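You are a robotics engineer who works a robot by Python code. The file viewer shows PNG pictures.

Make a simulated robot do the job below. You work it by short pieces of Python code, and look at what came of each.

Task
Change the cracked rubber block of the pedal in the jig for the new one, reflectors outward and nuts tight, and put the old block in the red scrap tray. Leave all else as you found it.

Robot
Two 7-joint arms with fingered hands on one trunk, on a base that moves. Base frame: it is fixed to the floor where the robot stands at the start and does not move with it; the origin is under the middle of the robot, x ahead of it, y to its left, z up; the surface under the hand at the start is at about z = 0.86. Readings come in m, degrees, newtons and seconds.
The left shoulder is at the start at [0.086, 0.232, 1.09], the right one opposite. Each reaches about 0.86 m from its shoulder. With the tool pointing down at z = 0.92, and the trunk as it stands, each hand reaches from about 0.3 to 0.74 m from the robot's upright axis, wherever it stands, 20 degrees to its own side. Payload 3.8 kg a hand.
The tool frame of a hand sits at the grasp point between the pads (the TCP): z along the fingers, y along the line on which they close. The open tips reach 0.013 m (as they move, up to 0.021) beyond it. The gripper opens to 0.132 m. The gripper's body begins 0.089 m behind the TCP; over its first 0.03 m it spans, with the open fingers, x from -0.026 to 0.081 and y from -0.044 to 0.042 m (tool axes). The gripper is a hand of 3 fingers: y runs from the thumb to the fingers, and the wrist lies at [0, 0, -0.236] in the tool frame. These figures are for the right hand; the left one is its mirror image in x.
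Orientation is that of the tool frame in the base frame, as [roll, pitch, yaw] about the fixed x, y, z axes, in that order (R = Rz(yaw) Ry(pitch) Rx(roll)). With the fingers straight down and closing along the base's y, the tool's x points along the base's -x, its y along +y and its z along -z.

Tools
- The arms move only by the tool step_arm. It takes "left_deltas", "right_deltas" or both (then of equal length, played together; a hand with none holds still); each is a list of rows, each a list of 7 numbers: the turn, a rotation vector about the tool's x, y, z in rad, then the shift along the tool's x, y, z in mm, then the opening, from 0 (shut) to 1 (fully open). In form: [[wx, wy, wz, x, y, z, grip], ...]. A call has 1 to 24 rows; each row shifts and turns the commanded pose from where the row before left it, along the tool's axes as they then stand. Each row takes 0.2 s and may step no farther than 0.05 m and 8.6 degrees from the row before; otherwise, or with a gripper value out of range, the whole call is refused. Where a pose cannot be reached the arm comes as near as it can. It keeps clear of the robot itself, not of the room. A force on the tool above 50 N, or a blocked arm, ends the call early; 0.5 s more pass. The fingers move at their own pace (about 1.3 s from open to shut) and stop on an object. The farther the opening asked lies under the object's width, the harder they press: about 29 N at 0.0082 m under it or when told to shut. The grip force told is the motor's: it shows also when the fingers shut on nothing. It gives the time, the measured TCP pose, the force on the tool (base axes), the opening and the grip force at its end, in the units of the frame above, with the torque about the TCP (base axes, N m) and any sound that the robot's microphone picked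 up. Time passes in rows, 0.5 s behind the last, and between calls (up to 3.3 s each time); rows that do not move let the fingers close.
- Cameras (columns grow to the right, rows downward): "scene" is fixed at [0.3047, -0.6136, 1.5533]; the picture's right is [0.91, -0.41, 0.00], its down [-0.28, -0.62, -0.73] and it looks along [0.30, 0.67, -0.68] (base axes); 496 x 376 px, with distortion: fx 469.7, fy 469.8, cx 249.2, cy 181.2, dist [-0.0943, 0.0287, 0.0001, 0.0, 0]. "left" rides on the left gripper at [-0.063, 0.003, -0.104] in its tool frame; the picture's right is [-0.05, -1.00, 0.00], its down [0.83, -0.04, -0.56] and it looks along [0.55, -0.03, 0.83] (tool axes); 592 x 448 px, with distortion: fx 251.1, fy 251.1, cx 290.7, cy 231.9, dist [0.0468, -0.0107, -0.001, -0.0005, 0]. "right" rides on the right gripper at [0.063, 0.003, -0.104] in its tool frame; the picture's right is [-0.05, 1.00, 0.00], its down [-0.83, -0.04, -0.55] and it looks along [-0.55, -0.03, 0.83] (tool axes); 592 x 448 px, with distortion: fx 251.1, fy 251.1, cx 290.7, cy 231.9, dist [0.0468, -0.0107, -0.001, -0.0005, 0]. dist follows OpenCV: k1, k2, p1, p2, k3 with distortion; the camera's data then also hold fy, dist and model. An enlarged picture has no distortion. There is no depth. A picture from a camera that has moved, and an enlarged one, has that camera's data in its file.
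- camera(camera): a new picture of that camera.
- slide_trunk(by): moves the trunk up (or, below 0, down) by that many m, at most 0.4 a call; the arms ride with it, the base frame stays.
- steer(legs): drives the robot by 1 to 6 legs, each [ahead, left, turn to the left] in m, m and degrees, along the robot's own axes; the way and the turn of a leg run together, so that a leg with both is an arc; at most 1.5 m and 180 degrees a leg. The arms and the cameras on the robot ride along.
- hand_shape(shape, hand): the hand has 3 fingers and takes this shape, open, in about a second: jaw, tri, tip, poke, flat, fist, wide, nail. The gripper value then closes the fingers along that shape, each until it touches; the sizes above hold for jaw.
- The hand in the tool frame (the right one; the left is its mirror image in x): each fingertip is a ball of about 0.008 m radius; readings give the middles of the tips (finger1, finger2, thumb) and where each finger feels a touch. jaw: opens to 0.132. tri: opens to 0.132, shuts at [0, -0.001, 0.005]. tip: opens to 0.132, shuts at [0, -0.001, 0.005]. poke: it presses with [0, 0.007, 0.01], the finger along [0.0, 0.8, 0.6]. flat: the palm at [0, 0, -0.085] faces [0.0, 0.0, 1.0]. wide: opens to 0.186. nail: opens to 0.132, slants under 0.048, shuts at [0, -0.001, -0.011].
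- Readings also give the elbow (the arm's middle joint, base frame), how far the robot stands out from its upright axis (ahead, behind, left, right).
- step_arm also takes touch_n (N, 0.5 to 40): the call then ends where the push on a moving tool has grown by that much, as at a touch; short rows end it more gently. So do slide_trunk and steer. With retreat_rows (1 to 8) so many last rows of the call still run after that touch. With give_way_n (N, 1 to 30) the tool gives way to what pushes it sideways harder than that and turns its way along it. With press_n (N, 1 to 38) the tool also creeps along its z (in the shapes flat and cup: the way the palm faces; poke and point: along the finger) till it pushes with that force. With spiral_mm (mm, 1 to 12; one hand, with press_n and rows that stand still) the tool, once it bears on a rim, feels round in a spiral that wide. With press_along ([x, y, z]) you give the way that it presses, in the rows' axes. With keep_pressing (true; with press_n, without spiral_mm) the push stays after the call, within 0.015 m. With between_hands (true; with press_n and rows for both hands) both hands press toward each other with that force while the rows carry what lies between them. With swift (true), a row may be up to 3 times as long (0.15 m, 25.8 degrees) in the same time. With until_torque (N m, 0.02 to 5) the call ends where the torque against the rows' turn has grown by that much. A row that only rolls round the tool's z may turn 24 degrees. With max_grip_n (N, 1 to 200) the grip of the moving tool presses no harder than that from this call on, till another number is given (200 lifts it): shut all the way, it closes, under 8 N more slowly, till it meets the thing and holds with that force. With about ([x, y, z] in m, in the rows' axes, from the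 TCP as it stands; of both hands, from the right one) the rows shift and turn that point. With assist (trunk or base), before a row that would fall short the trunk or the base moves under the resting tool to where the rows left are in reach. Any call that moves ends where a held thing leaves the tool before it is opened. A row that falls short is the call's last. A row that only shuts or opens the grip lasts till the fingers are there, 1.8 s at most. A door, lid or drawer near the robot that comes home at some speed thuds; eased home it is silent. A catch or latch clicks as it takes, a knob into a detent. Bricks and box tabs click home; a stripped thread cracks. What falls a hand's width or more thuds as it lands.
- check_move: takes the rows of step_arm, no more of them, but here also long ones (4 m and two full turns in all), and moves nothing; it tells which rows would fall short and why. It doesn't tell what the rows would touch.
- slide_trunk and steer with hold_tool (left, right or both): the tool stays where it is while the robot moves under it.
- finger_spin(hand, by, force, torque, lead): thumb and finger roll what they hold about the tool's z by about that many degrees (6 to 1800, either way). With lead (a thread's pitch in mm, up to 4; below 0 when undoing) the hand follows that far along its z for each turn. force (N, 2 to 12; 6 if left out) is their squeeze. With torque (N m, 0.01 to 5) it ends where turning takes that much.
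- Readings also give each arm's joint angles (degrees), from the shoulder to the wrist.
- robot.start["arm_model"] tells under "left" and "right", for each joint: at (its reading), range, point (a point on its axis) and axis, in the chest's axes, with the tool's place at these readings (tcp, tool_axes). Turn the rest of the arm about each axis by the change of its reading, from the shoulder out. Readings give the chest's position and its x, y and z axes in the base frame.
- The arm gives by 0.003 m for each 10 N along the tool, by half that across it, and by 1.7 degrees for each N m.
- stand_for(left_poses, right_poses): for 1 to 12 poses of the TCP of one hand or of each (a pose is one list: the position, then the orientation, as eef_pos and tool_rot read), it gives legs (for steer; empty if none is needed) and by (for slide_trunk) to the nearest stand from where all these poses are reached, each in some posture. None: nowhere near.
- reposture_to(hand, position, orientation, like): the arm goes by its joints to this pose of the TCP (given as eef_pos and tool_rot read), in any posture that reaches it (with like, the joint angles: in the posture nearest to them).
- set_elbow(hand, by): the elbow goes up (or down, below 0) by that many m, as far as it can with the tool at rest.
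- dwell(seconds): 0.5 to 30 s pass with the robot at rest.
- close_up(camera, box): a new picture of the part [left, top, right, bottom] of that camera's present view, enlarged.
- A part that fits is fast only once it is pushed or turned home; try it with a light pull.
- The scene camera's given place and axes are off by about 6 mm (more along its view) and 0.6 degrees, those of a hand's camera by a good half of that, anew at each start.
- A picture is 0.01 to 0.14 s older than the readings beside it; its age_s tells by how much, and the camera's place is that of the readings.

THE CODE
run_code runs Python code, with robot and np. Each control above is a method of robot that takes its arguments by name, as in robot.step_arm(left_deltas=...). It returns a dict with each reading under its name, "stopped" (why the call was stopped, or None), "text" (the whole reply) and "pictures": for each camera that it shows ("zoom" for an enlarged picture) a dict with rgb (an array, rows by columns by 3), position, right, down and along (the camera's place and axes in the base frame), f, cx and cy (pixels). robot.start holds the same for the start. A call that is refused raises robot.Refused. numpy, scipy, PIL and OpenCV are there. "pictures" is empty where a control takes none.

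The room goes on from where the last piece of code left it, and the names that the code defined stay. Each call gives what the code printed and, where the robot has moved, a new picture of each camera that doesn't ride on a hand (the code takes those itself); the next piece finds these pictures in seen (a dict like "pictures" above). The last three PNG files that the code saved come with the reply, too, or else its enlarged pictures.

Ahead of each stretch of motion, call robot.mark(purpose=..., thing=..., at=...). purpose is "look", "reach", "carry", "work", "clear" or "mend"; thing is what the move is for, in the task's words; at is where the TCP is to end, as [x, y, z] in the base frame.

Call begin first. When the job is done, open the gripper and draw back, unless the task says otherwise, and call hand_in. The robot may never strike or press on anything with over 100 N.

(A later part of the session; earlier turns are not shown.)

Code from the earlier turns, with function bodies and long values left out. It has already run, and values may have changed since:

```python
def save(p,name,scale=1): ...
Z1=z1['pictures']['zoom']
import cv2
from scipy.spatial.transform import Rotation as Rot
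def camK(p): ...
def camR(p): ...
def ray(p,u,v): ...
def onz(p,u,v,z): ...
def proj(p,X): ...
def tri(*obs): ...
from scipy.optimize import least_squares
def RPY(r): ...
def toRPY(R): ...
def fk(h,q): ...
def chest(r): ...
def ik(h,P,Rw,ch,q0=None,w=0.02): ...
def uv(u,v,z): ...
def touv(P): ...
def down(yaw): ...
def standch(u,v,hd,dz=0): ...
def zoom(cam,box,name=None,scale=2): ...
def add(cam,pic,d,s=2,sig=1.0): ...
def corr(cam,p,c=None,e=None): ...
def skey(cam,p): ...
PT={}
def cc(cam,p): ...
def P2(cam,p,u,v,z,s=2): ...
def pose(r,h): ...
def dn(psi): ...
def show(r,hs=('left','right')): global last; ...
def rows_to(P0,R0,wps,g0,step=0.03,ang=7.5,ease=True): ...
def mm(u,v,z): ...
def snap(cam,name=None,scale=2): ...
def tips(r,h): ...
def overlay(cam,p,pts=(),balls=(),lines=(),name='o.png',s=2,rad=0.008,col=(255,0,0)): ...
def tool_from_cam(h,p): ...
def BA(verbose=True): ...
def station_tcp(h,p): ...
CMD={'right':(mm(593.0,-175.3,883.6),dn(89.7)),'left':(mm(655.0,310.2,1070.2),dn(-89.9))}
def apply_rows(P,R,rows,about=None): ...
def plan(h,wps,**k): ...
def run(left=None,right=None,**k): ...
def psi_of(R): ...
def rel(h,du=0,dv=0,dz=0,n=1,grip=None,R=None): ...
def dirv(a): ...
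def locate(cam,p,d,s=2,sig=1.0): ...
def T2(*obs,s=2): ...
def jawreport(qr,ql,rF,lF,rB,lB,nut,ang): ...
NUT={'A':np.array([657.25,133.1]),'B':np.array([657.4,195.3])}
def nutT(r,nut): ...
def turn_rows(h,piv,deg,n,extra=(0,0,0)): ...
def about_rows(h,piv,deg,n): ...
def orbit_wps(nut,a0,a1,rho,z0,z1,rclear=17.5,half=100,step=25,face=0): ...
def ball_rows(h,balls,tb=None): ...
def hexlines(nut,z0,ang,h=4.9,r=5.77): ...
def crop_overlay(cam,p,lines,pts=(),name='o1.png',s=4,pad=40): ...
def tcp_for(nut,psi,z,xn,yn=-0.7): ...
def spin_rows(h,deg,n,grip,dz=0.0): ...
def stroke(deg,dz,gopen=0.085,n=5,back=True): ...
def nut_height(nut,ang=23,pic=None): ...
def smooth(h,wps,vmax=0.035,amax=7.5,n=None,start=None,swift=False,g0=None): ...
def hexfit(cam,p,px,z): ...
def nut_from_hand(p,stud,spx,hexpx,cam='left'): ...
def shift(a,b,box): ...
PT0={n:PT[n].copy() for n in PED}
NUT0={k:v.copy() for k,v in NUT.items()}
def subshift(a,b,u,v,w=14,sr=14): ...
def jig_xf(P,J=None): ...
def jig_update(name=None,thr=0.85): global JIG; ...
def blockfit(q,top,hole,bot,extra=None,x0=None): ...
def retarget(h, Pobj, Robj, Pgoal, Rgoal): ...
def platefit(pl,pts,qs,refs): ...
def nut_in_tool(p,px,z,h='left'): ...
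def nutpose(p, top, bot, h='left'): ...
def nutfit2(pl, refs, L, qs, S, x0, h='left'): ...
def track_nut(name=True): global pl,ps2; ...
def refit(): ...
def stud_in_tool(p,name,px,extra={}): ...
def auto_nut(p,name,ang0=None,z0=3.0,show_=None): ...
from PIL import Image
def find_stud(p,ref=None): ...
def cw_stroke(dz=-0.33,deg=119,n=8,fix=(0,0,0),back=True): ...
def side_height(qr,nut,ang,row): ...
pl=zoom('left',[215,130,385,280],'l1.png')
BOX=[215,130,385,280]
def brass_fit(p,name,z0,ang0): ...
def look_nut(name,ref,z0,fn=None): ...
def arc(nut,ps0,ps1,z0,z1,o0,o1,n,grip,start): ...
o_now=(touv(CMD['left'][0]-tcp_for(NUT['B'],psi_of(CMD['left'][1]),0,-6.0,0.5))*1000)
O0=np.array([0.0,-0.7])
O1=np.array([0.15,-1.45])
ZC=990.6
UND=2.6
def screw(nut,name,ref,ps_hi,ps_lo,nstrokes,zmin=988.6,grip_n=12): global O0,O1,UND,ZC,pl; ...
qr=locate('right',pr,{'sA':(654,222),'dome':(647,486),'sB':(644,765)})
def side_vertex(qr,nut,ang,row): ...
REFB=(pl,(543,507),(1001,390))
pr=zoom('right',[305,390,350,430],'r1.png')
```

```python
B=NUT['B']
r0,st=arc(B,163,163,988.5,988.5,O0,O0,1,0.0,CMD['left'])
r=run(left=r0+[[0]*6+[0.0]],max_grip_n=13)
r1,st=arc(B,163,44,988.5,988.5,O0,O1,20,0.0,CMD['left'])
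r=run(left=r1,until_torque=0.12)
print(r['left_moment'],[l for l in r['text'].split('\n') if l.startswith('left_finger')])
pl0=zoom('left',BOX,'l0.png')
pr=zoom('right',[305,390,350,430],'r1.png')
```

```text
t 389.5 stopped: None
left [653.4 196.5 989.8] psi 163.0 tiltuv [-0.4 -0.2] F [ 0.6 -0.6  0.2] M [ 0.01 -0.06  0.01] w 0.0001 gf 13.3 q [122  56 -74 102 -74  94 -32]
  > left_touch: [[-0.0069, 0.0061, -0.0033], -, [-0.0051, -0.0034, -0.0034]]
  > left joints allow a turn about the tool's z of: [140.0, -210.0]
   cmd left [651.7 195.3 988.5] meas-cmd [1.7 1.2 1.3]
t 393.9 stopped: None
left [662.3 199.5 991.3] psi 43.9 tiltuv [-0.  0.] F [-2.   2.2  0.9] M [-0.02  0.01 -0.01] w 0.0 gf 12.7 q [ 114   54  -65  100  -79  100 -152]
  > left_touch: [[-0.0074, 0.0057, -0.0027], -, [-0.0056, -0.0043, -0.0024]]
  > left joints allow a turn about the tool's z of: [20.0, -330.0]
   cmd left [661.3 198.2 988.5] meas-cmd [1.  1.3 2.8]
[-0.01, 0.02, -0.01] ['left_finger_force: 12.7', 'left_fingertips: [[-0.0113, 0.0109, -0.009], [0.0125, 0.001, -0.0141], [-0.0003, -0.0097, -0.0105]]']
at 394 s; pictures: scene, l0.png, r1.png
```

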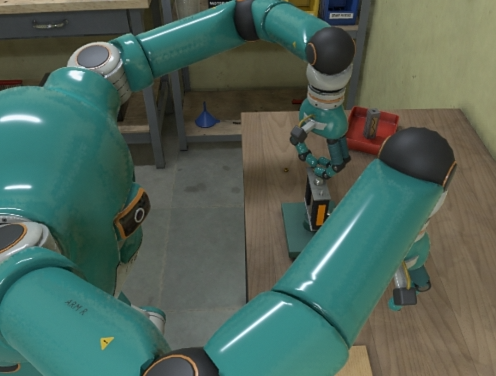

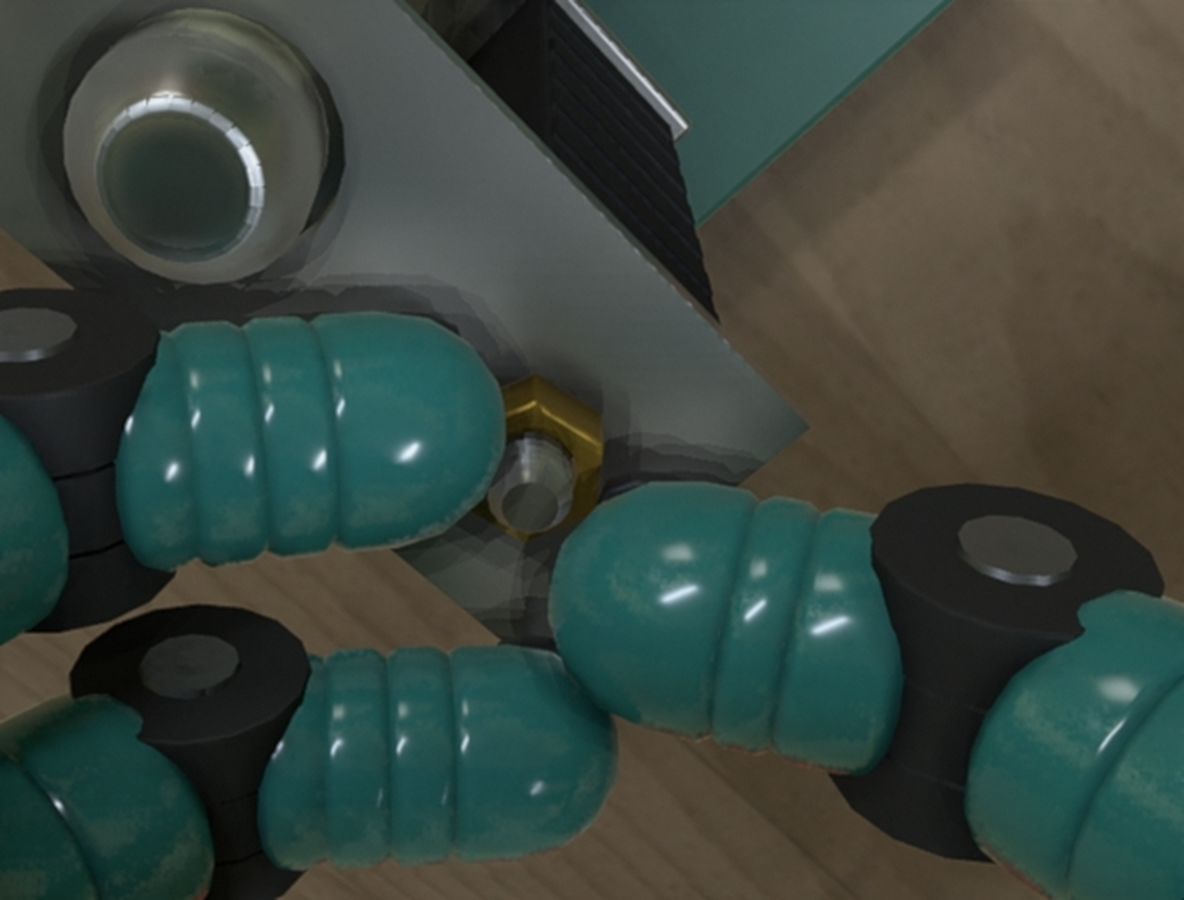

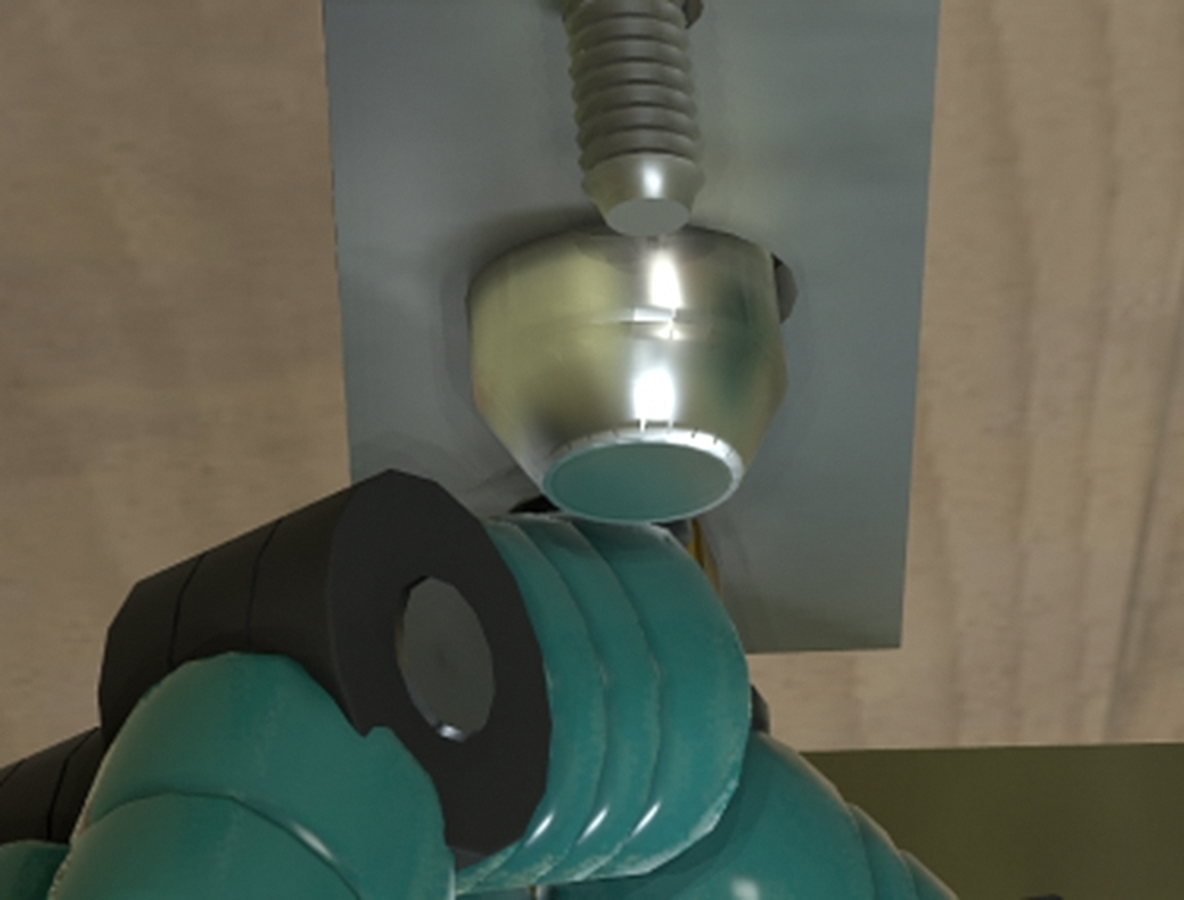

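```python
r2,st=arc(B,44,163,988.6,988.6,O1,O0,6,0.085,CMD['left'])
r=run(left=[[0]*6+[0.085]]+r2,swift=True)
t,hz,ang,mx,pl=look_nut('sB',REFB,0.4,'l0.png')
pr=zoom('right',[305,390,350,430],'r1.png')
e=np.array([t[0]+5.7,(t[1]-0.6)*0.6,0]);print(e)
if np.abs(e).max()<1.3 and abs((ang-163+30)%60-30)<9:
    O0=O0+touv(dn(163)@e)[:2]*0.7*(np.linalg.norm(e)>0.4)
    r0,st=arc(B,163,163,988.5,988.5,O0,O0,1,0.0,CMD['left'])
    r=run(left=r0+[[0]*6+[0.0]],max_grip_n=13)
    r1,st=arc(B,163,44,988.5,988.5,O0,O1,22,0.0,CMD['left'])
    r=run(left=r1,until_torque=0.09)
    print(r['left_moment'],[l for l in r['text'].split('\n') if l.startswith('left_finger')])
    pl0=zoom('left',BOX,'l1.png')
```

```text
t 396.7 stopped: None
left [652.6 196.9 991.1] psi 162.9 tiltuv [-0.1  0. ] F [-0.7 -0.5  0.2] M [ 0.    0.   -0.01] w 0.0118 gf 0.1 q [120  56 -74 102 -75  94 -33]
  > left joints allow a turn about the tool's z of: [140.0, -210.0]
   cmd left [651.7 195.3 988.6] meas-cmd [0.9 1.6 2.5]
  locate left 0.78 [-1.33 -0.44  0.19]
true tcp [652.06 196.16 989.81] 162.9 stud top in tool [ -6.08   1.01 -10.25]
  match 0.79 0.99 nut height -0.03 angle 39.8 res 5.9
[-0.3796  0.2466  0.    ]
t 398.1 stopped: None
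left [653.9 196.5 991.5] psi 162.9 tiltuv [-0.1  0. ] F [-0.2 -0.3  0.1] M [ 0.01 -0.07 -0.02] w 0.0003 gf 12.7 q [120  56 -74 102 -75  94 -33]
  > left_touch: [[-0.007, 0.0059, -0.0024], -, [-0.0051, -0.0047, -0.0028]]
  > left joints allow a turn about the tool's z of: [140.0, -210.0]
   cmd left [652.  195.4 988.5] meas-cmd [1.9 1.1 3. ]
t 401.0 stopped: stopped in row 13 (left hand): the held thing left the tool; the commanded pose is now the measured one
left [657.  199.2 993. ] psi 103.0 tiltuv [0.1 0.1] F [ 0.1 -1.1  1.6] M [-0.03 -0.01  0.03] w 0.0001 gf 12.6 q [115  54 -68 101 -78  97 -93]
  > left_touch: [[-0.007, 0.0039, -0.0026], -, [-0.0028, -0.0017, -0.0053]]
  > left joints allow a turn about the tool's z of: [80.0, -270.0]
  > stopped in row 13 (left hand): the held thing left the tool; the commanded pose is now the measured one
[-0.03, 0.0, 0.03] ['left_finger_force: 12.6', 'left_fingertips: [[-0.0124, 0.0097, -0.0095], [0.0115, 0.0015, -0.0139], [-0.0004, -0.0083, -0.0135]]']
at 401 s; pictures: scene, l0.png, r1.png, l1.png
```

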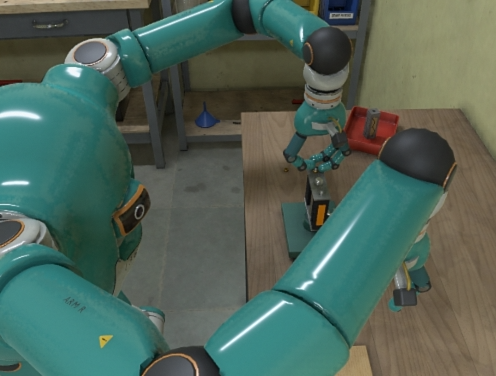

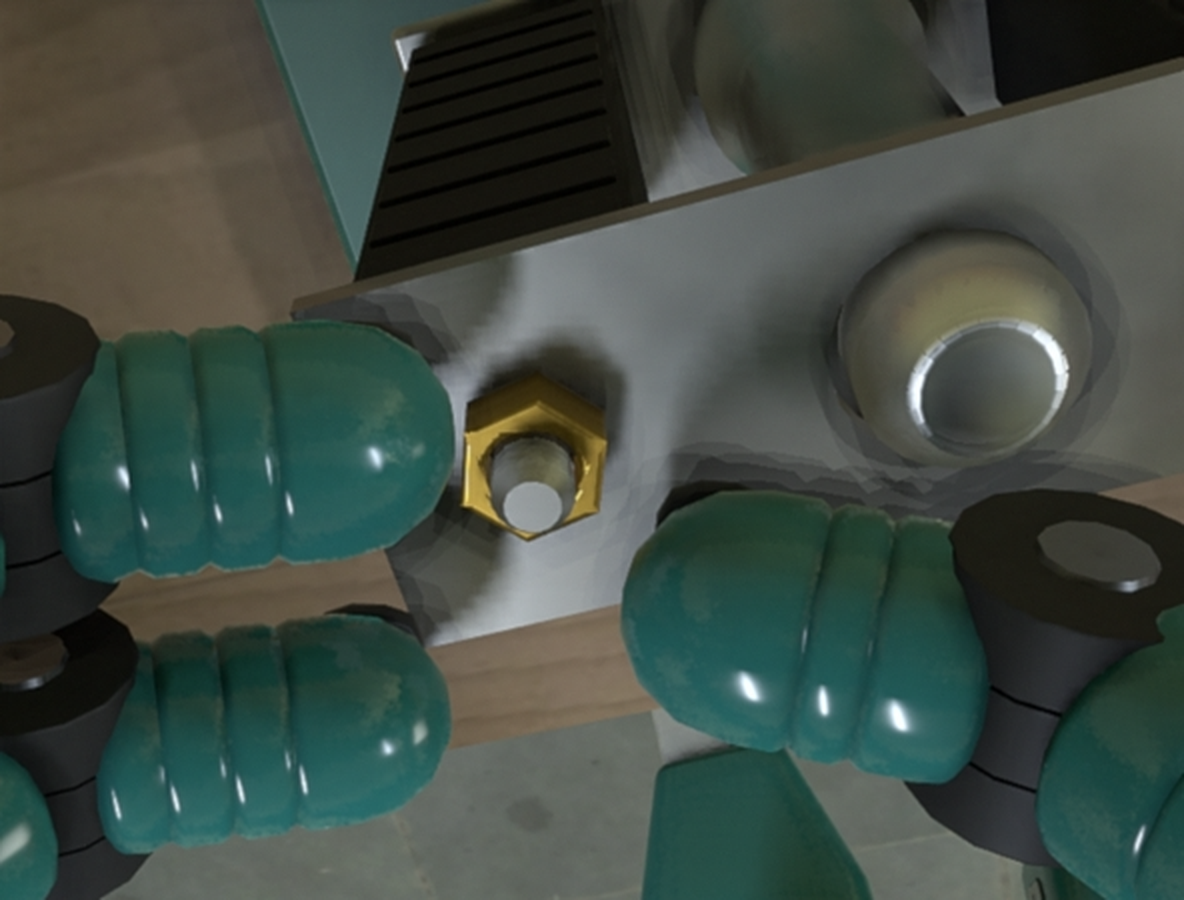

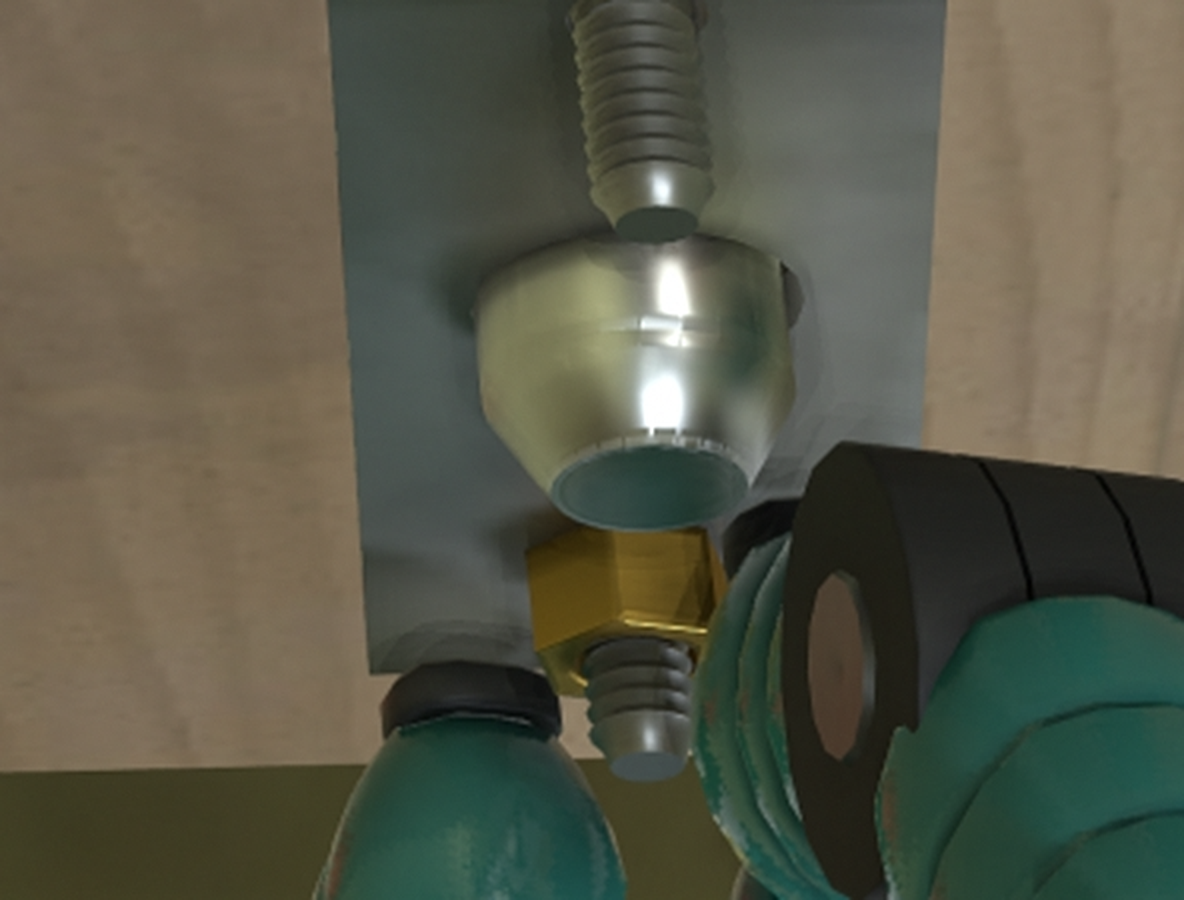

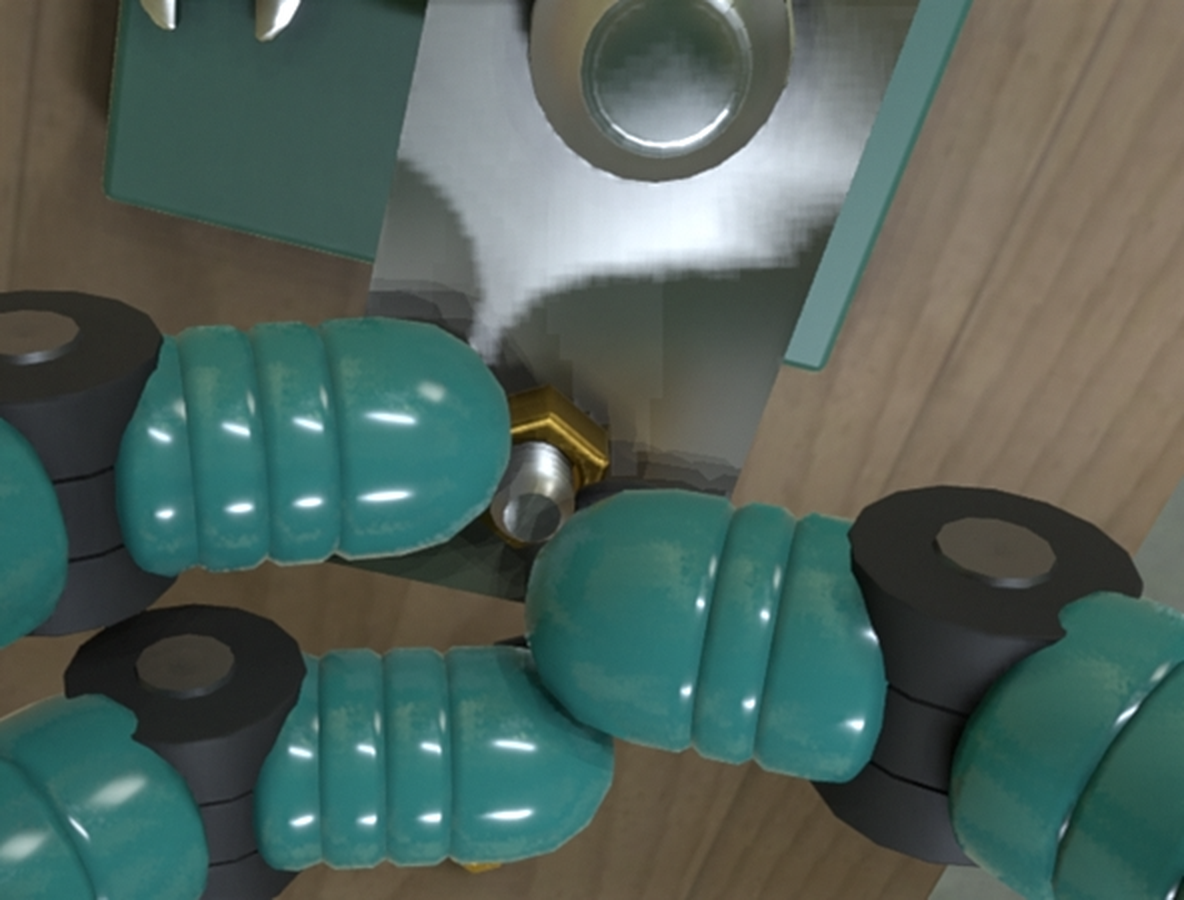

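```python
CMD['left']=(mm(656.3,199.8,992.3),dn(103))
robot.mark(purpose='clear',thing='nut of the sound block',at=[float(x) for x in mm(656.3,201,1008)])
r=run(left=rel('left',dz=0.5,n=1,grip=0.1)+rel('left',dz=0.5,n=1,grip=0.1)+rel('left',dv=1,dz=14,n=2,grip=0.1))
pl=zoom('left',BOX,'l0.png')
pr=zoom('right',[305,390,350,430],'r1.png')
ps2=zoom('scene',[300,152,336,184],'s2.png')
```

```text
t 403.0 stopped: None
left [ 657.7  200.8 1007.4] psi 103.0 tiltuv [-0.   0.1] F [-0.6 -0.   0.7] M [-0.01 -0.02 -0.01] w 0.0121 gf 0.0 q [116  55 -67 100 -76  99 -93]
  > left joints allow a turn about the tool's z of: [80.0, -270.0]
   cmd left [ 656.3  200.8 1007.3] meas-cmd [ 1.4 -0.   0.1]
at 403 s; pictures: scene, l0.png, r1.png, s2.png
```

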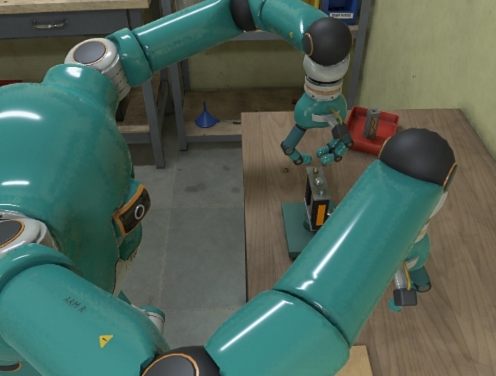

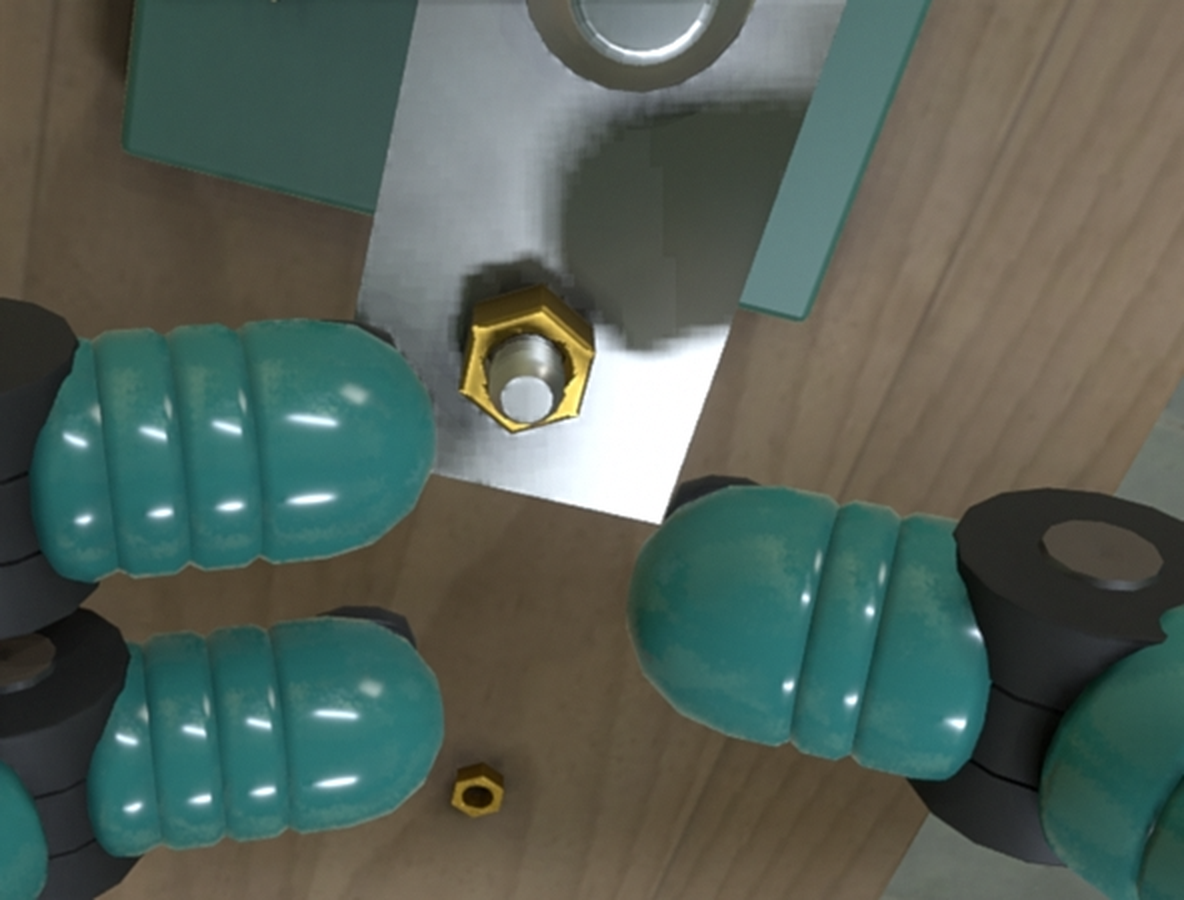

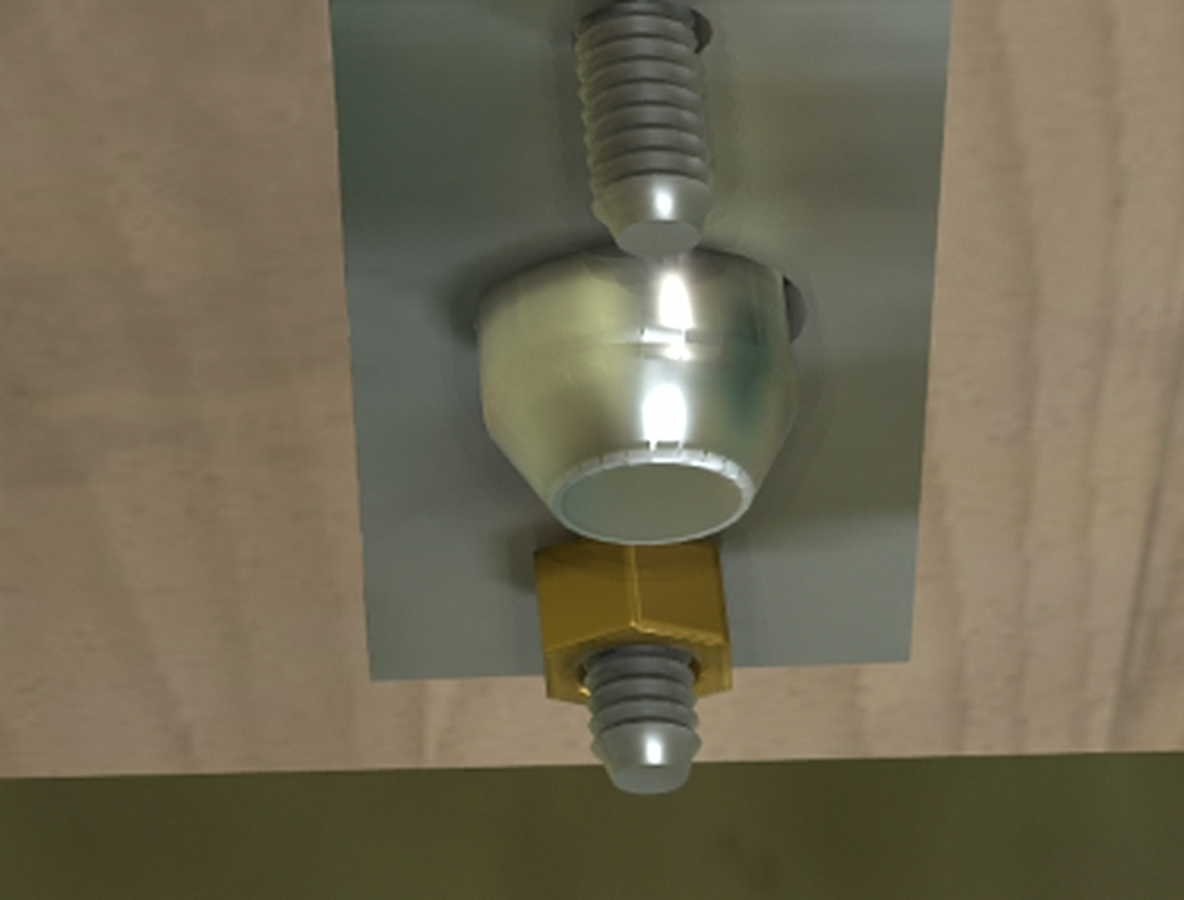

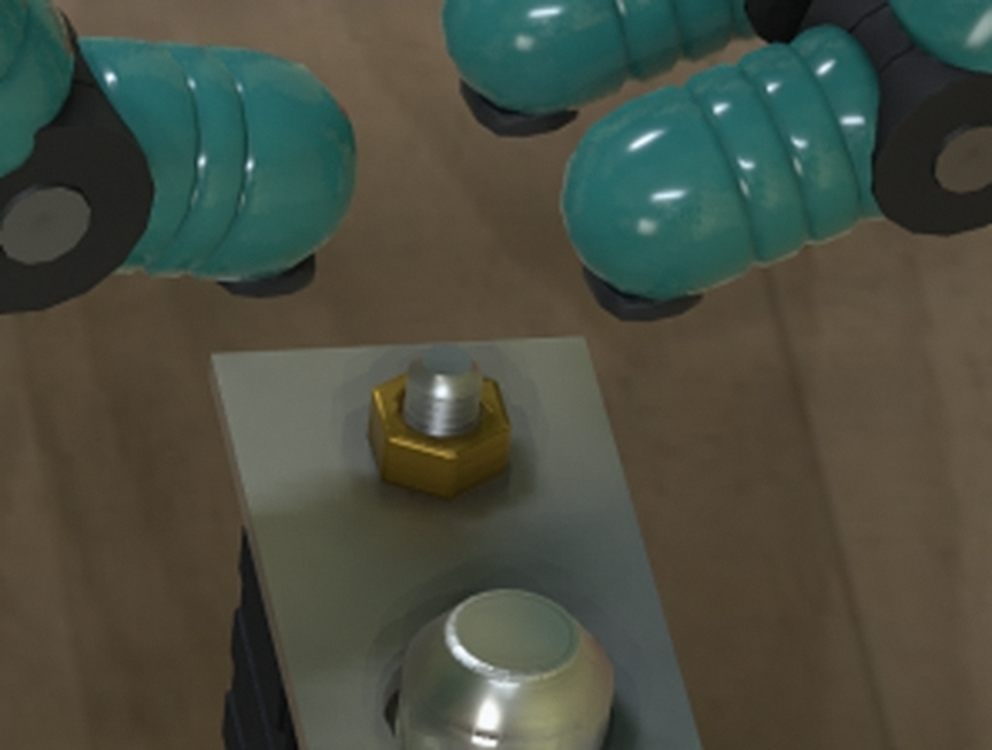

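```python
qr=locate('right',pr,{'sA':(657,238),'dome':(651,502),'sB':(646,779)})
print('top vertex',side_vertex(qr,NUT['B'],31,627)-4.9)
print('scene',nut_height(NUT['B'],31)[0])
hz,ang=nut_from_hand(pl,'sB',(526,399),[(543,306),(595,353),(579,417),(513,433),(461,390),(473,325)])
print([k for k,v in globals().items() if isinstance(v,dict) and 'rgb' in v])
```

```text
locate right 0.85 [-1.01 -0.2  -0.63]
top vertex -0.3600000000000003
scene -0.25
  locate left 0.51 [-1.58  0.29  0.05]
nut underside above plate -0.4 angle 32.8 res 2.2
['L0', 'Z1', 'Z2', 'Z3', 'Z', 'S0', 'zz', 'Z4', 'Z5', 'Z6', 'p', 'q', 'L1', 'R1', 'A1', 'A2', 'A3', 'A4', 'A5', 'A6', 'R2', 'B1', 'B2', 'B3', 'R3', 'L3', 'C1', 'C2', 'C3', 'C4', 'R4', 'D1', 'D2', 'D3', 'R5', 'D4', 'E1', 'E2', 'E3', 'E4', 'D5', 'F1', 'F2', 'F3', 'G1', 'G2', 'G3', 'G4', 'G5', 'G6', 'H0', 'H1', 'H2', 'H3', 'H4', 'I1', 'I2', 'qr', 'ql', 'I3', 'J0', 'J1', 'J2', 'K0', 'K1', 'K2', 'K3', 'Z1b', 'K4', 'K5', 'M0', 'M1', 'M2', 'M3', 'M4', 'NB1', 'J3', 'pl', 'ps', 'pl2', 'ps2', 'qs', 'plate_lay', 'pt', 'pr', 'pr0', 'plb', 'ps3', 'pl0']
at 403 s; pictures: 519_zoom.png
```

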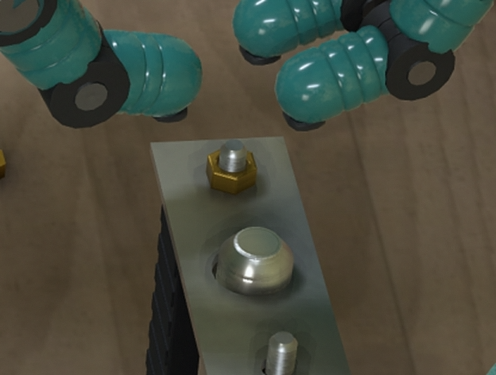

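```python
names=['Z1','Z2','Z3','Z4','Z5','Z6','A1','A2','A3','A4','A5','A6','B1','B2','B3','C1','C2','C3','C4','D1','D2','D3','D4','J0','J1','J2','K0','K1']
for n in names:
    p=globals()[n]
    if np.linalg.norm(p['position']-np.array([0.3047,-0.6136,1.5533]))<0.01:
        c=proj(p,[PT0['sB'],PT0['sA']]);H,W=p['rgb'].shape[:2]
        print(n,round(p['f']),c.round(0).tolist(),(W,H))
```

```text
Z1 2191 [[224.0, 15.0], [246.0, 125.0]] (496, 375)
Z5 2475 [[-47.0, 365.0], [-22.0, 489.0]] (496, 375)
A4 2277 [[243.0, -699.0], [266.0, -584.0]] (496, 375)
J1 2052 [[181.0, -117.0], [202.0, -15.0]] (496, 375)
at 403 s; pictures: none, as the robot has not moved
```

```python
def warp_to(p,ref):
    # resample enlargement p into the frame of enlargement ref (same camera)
    s=ref['f']/p['f'];M=np.array([[s,0,ref['cx']-s*p['cx']],[0,s,ref['cy']-s*p['cy']]])
    return cv2.warpAffine(p['rgb'],M,ref['rgb'].shape[1::-1],flags=cv2.INTER_CUBIC)
pz=zoom('scene',[305,162,331,182])
a=warp_to(Z1,pz);b=pz['rgb']
Image.fromarray(np.hstack([a[:260,100:400],b[:260,100:400]])).resize((1500,650),Image.BICUBIC).save('cmp.png')
for n in names:
    p=globals()[n]
    if np.linalg.norm(p['position']-np.array([0.3047,-0.6136,1.5533]))>0.01:
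        c=proj(p,[PT0['sB'],PT0['sA']]);H,W=p['rgb'].shape[:2]
        print(n,round(p['f']),c.round(0).tolist(),(W,H),(touv(p['position'])*1000).round(0))
print(nut_height(NUT0['A'],5,Z1)[0], nut_height(NUT0['B'],5,Z1)[0])
```

```text
Z2 765 [[1015.0, 677.0], [907.0, 647.0]] (592, 450) [ 475. -177. 1233.]
Z3 951 [[538.0, 432.0], [405.0, 395.0]] (592, 450) [ 475. -177. 1233.]
Z4 691 [[621.0, -519.0], [790.0, -306.0]] (592, 450) [ 484.  299. 1241.]
Z6 3258 [[2781.0, 2063.0], [2324.0, 1934.0]] (592, 450) [ 475. -177. 1233.]
A1 1051 [[175.0, 380.0], [437.0, 393.0]] (592, 450) [ 743.  199. 1240.]
A2 791 [[1601.0, 360.0], [1386.0, 371.0]] (592, 450) [ 547. -236. 1232.]
A3 893 [[-462.0, 282.0], [-239.0, 293.0]] (592, 450) [ 743.  199. 1240.]
A5 1412 [[105.0, 276.0], [458.0, 294.0]] (592, 450) [ 743.  199. 1240.]
A6 3243 [[6190.0, 1006.0], [5311.0, 1051.0]] (592, 450) [ 547. -236. 1232.]
B1 1567 [[-490.0, 7726.0], [-1255.0, 11204.0]] (592, 450) [ 601. -113. 1114.]
B2 1148 [[-415.0, 5138.0], [-977.0, 7687.0]] (592, 450) [ 601. -113. 1114.]
B3 467 [[-29.0, 2397.0], [-257.0, 3433.0]] (592, 450) [ 601. -113. 1114.]
C1 947 [[296.0, 261.0], [285.0, 413.0]] (592, 450) [ 651.  373. 1175.]
C2 1113 [[-3.0, 2618.0], [-108.0, 2669.0]] (592, 450) [ 600. -113. 1015.]
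C3 1454 [[396.0, -232.0], [379.0, 1.0]] (592, 450) [ 651.  373. 1175.]
C4 933 [[9.0, 1822.0], [-80.0, 1865.0]] (592, 450) [ 600. -113. 1015.]
D1 1454 [[392.0, -225.0], [377.0, 8.0]] (592, 450) [ 652.  373. 1175.]
D2 508 [[127.0, 941.0], [90.0, 927.0]] (592, 450) [ 600. -112.  988.]
D3 2077 [[-152.0, 2456.0], [-304.0, 2399.0]] (592, 450) [ 600. -112.  988.]
D4 1454 [[392.0, -225.0], [377.0, 8.0]] (592, 450) [ 652.  373. 1175.]
J0 251 [[287.0, 286.0], [284.0, 327.0]] (592, 448) [ 652.  374. 1174.]
J2 873 [[181.0, 369.0], [171.0, 508.0]] (592, 450) [ 652.  374. 1174.]
K0 251 [[4634584713814831.0, 1841377776920568.0], [28971395.0, 11659312.0]] (592, 448) [ 695. -221. 1087.]
K1 251 [[287.0, 286.0], [285.0, 327.0]] (592, 448) [ 652.  373. 1173.]
0.75 0.55
at 403 s; pictures: cmp.png
```

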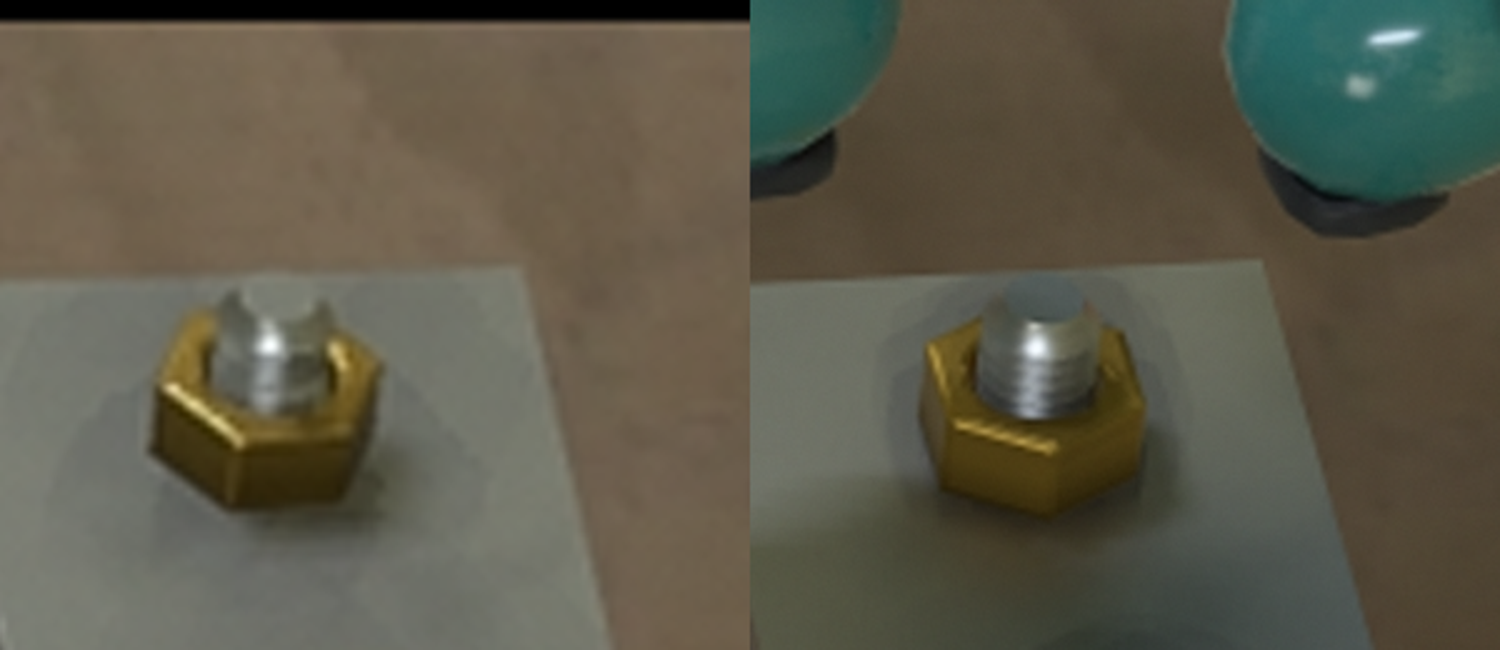

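```python
t=touv(tcp_for(B,95,989,-5.7,0.6))*1000
robot.mark(purpose='work',thing='nut of the sound block',at=[float(x) for x in tcp_for(B,60,989,-6,0.5)])
P,R=station_tcp('left',pl);off=touv(CMD['left'][0]-P)*1000;print(off)
r=run(left=smooth('left',[(t[0]+off[0],t[1]+off[1],999,95,0.09),(t[0]+off[0],t[1]+off[1],989.0+off[2],95,0.085)],vmax=0.006)+rel('left',n=1,grip=0.085))
pl=zoom('left',BOX,'l0.png')
pr=zoom('right',[305,390,350,430],'r1.png')
```

```text
[0.7317 0.1813 0.5884]
t 404.3 stopped: None
left [659.1 201.7 990.7] psi 95.2 tiltuv [-0.   0.1] F [ 0.8  0.8 -0.4] M [ 0.01  0.   -0.02] w 0.0112 gf 0.0 q [ 114   54  -67  101  -78   98 -101]
  > left joints allow a turn about the tool's z of: [70.0, -280.0]
   cmd left [657.8 201.2 989.6] meas-cmd [1.4 0.5 1.1]
at 404 s; pictures: scene, l0.png, r1.png
```

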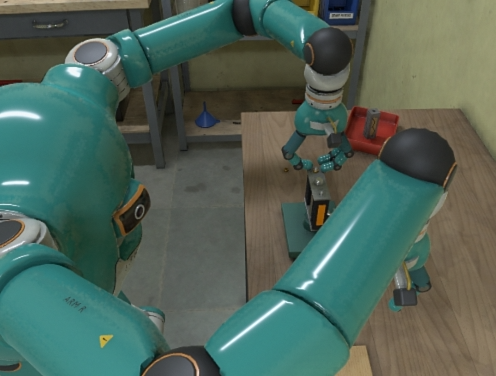

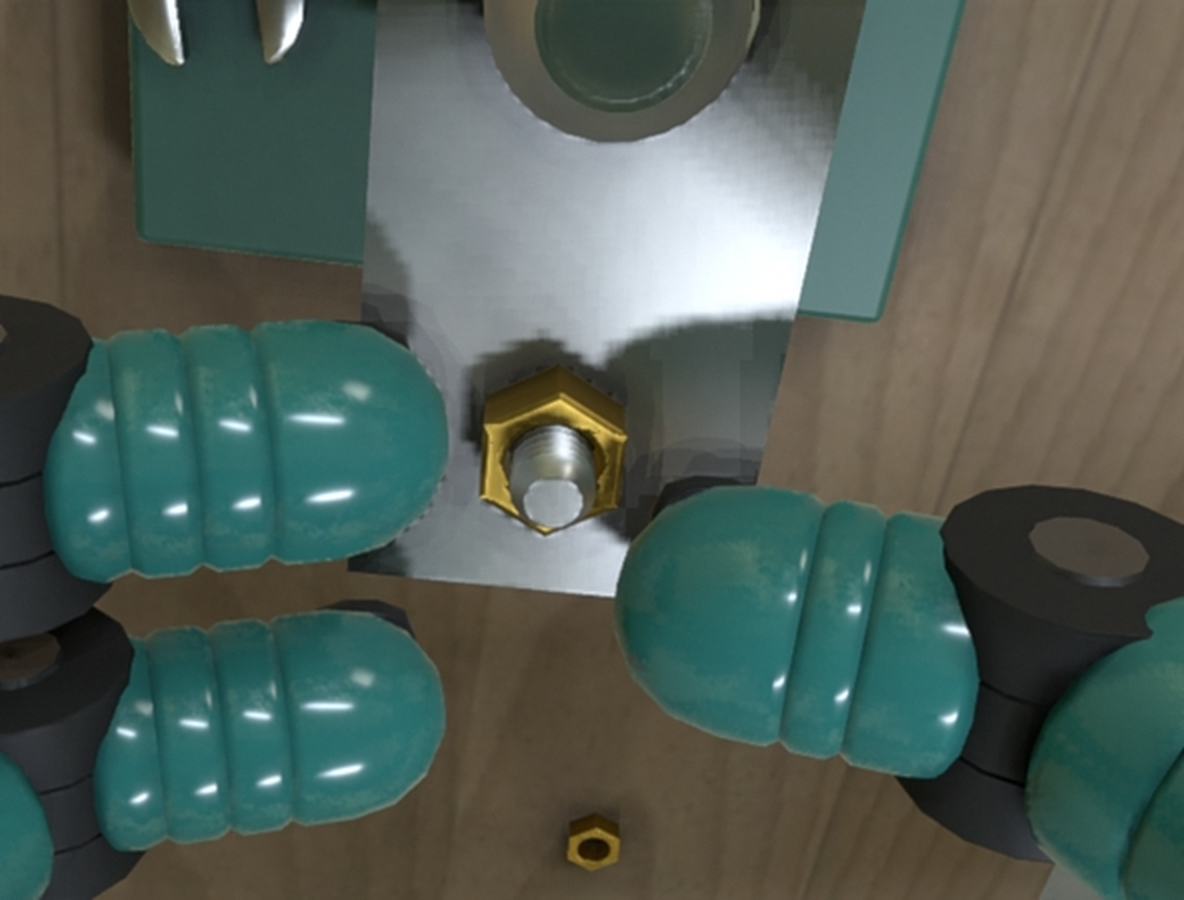

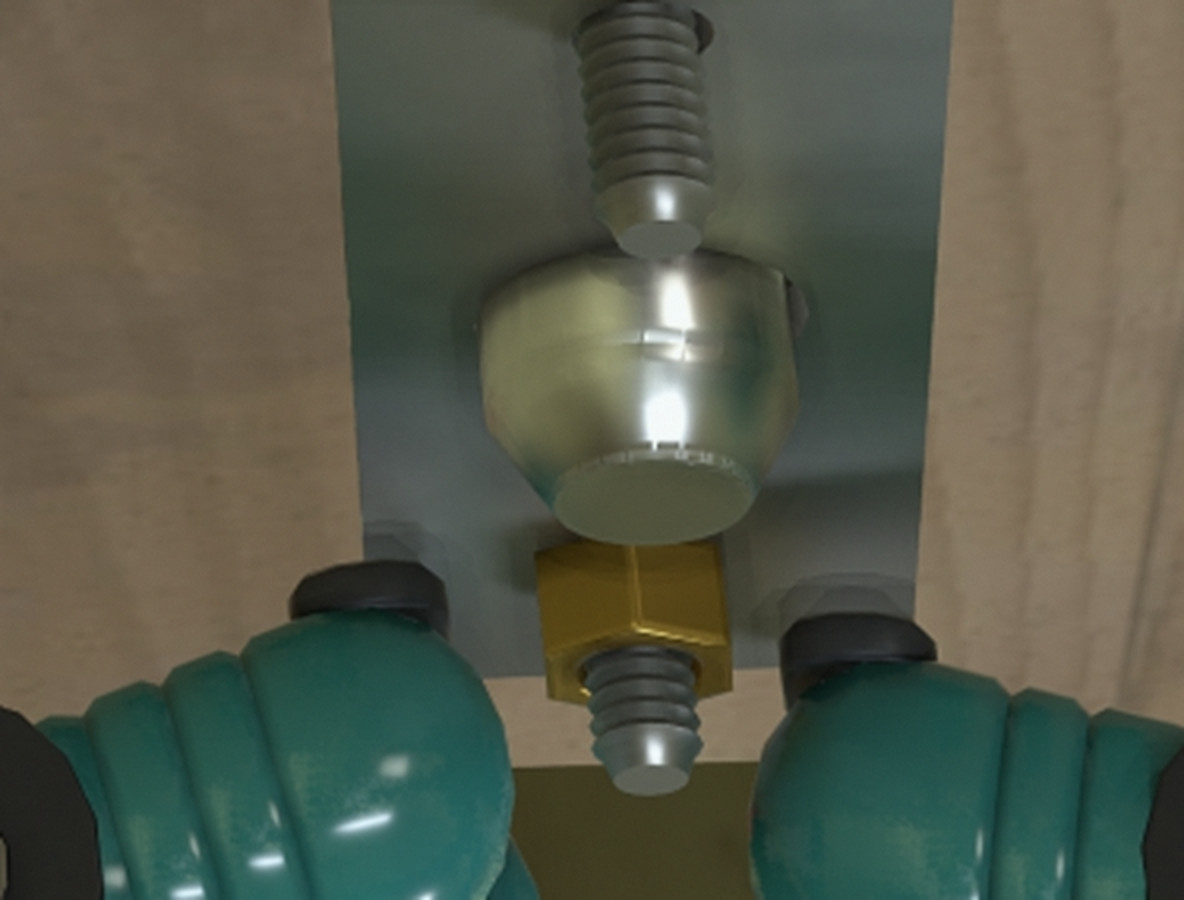

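```python
r=run(left=[[0,0,0,-0.3,-0.8,1.5,0.085],[0]*6+[0.085],[0]*6+[0.0]],max_grip_n=12)
r=run(left=spin_rows('left',-52,16,0.0,-0.6),about=[-0.006,0.0007,0],until_torque=0.08)
print(r['left_moment'],[l for l in r['text'].split('\n') if l.startswith('left_finger')])
pl0=zoom('left',BOX,'l1.png')
```

```text
t 405.5 stopped: None
left [659.4 202.7 988.3] psi 95.2 tiltuv [0. 0.] F [-0.3  0.2 -1. ] M [-0.04  0.    0.01] w 0.0031 gf 11.5 q [ 114   54  -67  101  -79   98 -101]
  > left_mean force: [-0.12, 0.45, 1.3]
  > left_touch: [[-0.0086, 0.0046, -0.007], -, [-0.0049, -0.0058, -0.0044]]
  > right_mean force: [0.08, 0.18, 0.18]
  > left joints allow a turn about the tool's z of: [70.0, -280.0]
   cmd left [657.  200.8 988.1] meas-cmd [2.4 1.9 0.2]
t 409.2 stopped: None
left [663.9 199.6 987.2] psi 43.1 tiltuv [0.4 0.2] F [-2.7  2.3  2.3] M [-0.01 -0.02  0.01] w 0.0 gf 12.2 q [ 113   54  -65  100  -80  100 -153]
  > left_touch: [[-0.0099, 0.006, -0.0037], -, [-0.0039, -0.0044, -0.0036]]
  > left joints allow a turn about the tool's z of: [20.0, -330.0]
   cmd left [662.1 199.5 987.5] meas-cmd [ 1.8  0.1 -0.3]
[-0.02, -0.01, 0.01] ['left_finger_force: 12.2', 'left_fingertips: [[-0.0121, 0.0113, -0.0103], [0.013, 0.0015, -0.0135], [-0.0001, -0.0106, -0.0113]]']
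at 409 s; pictures: scene, l1.png
```

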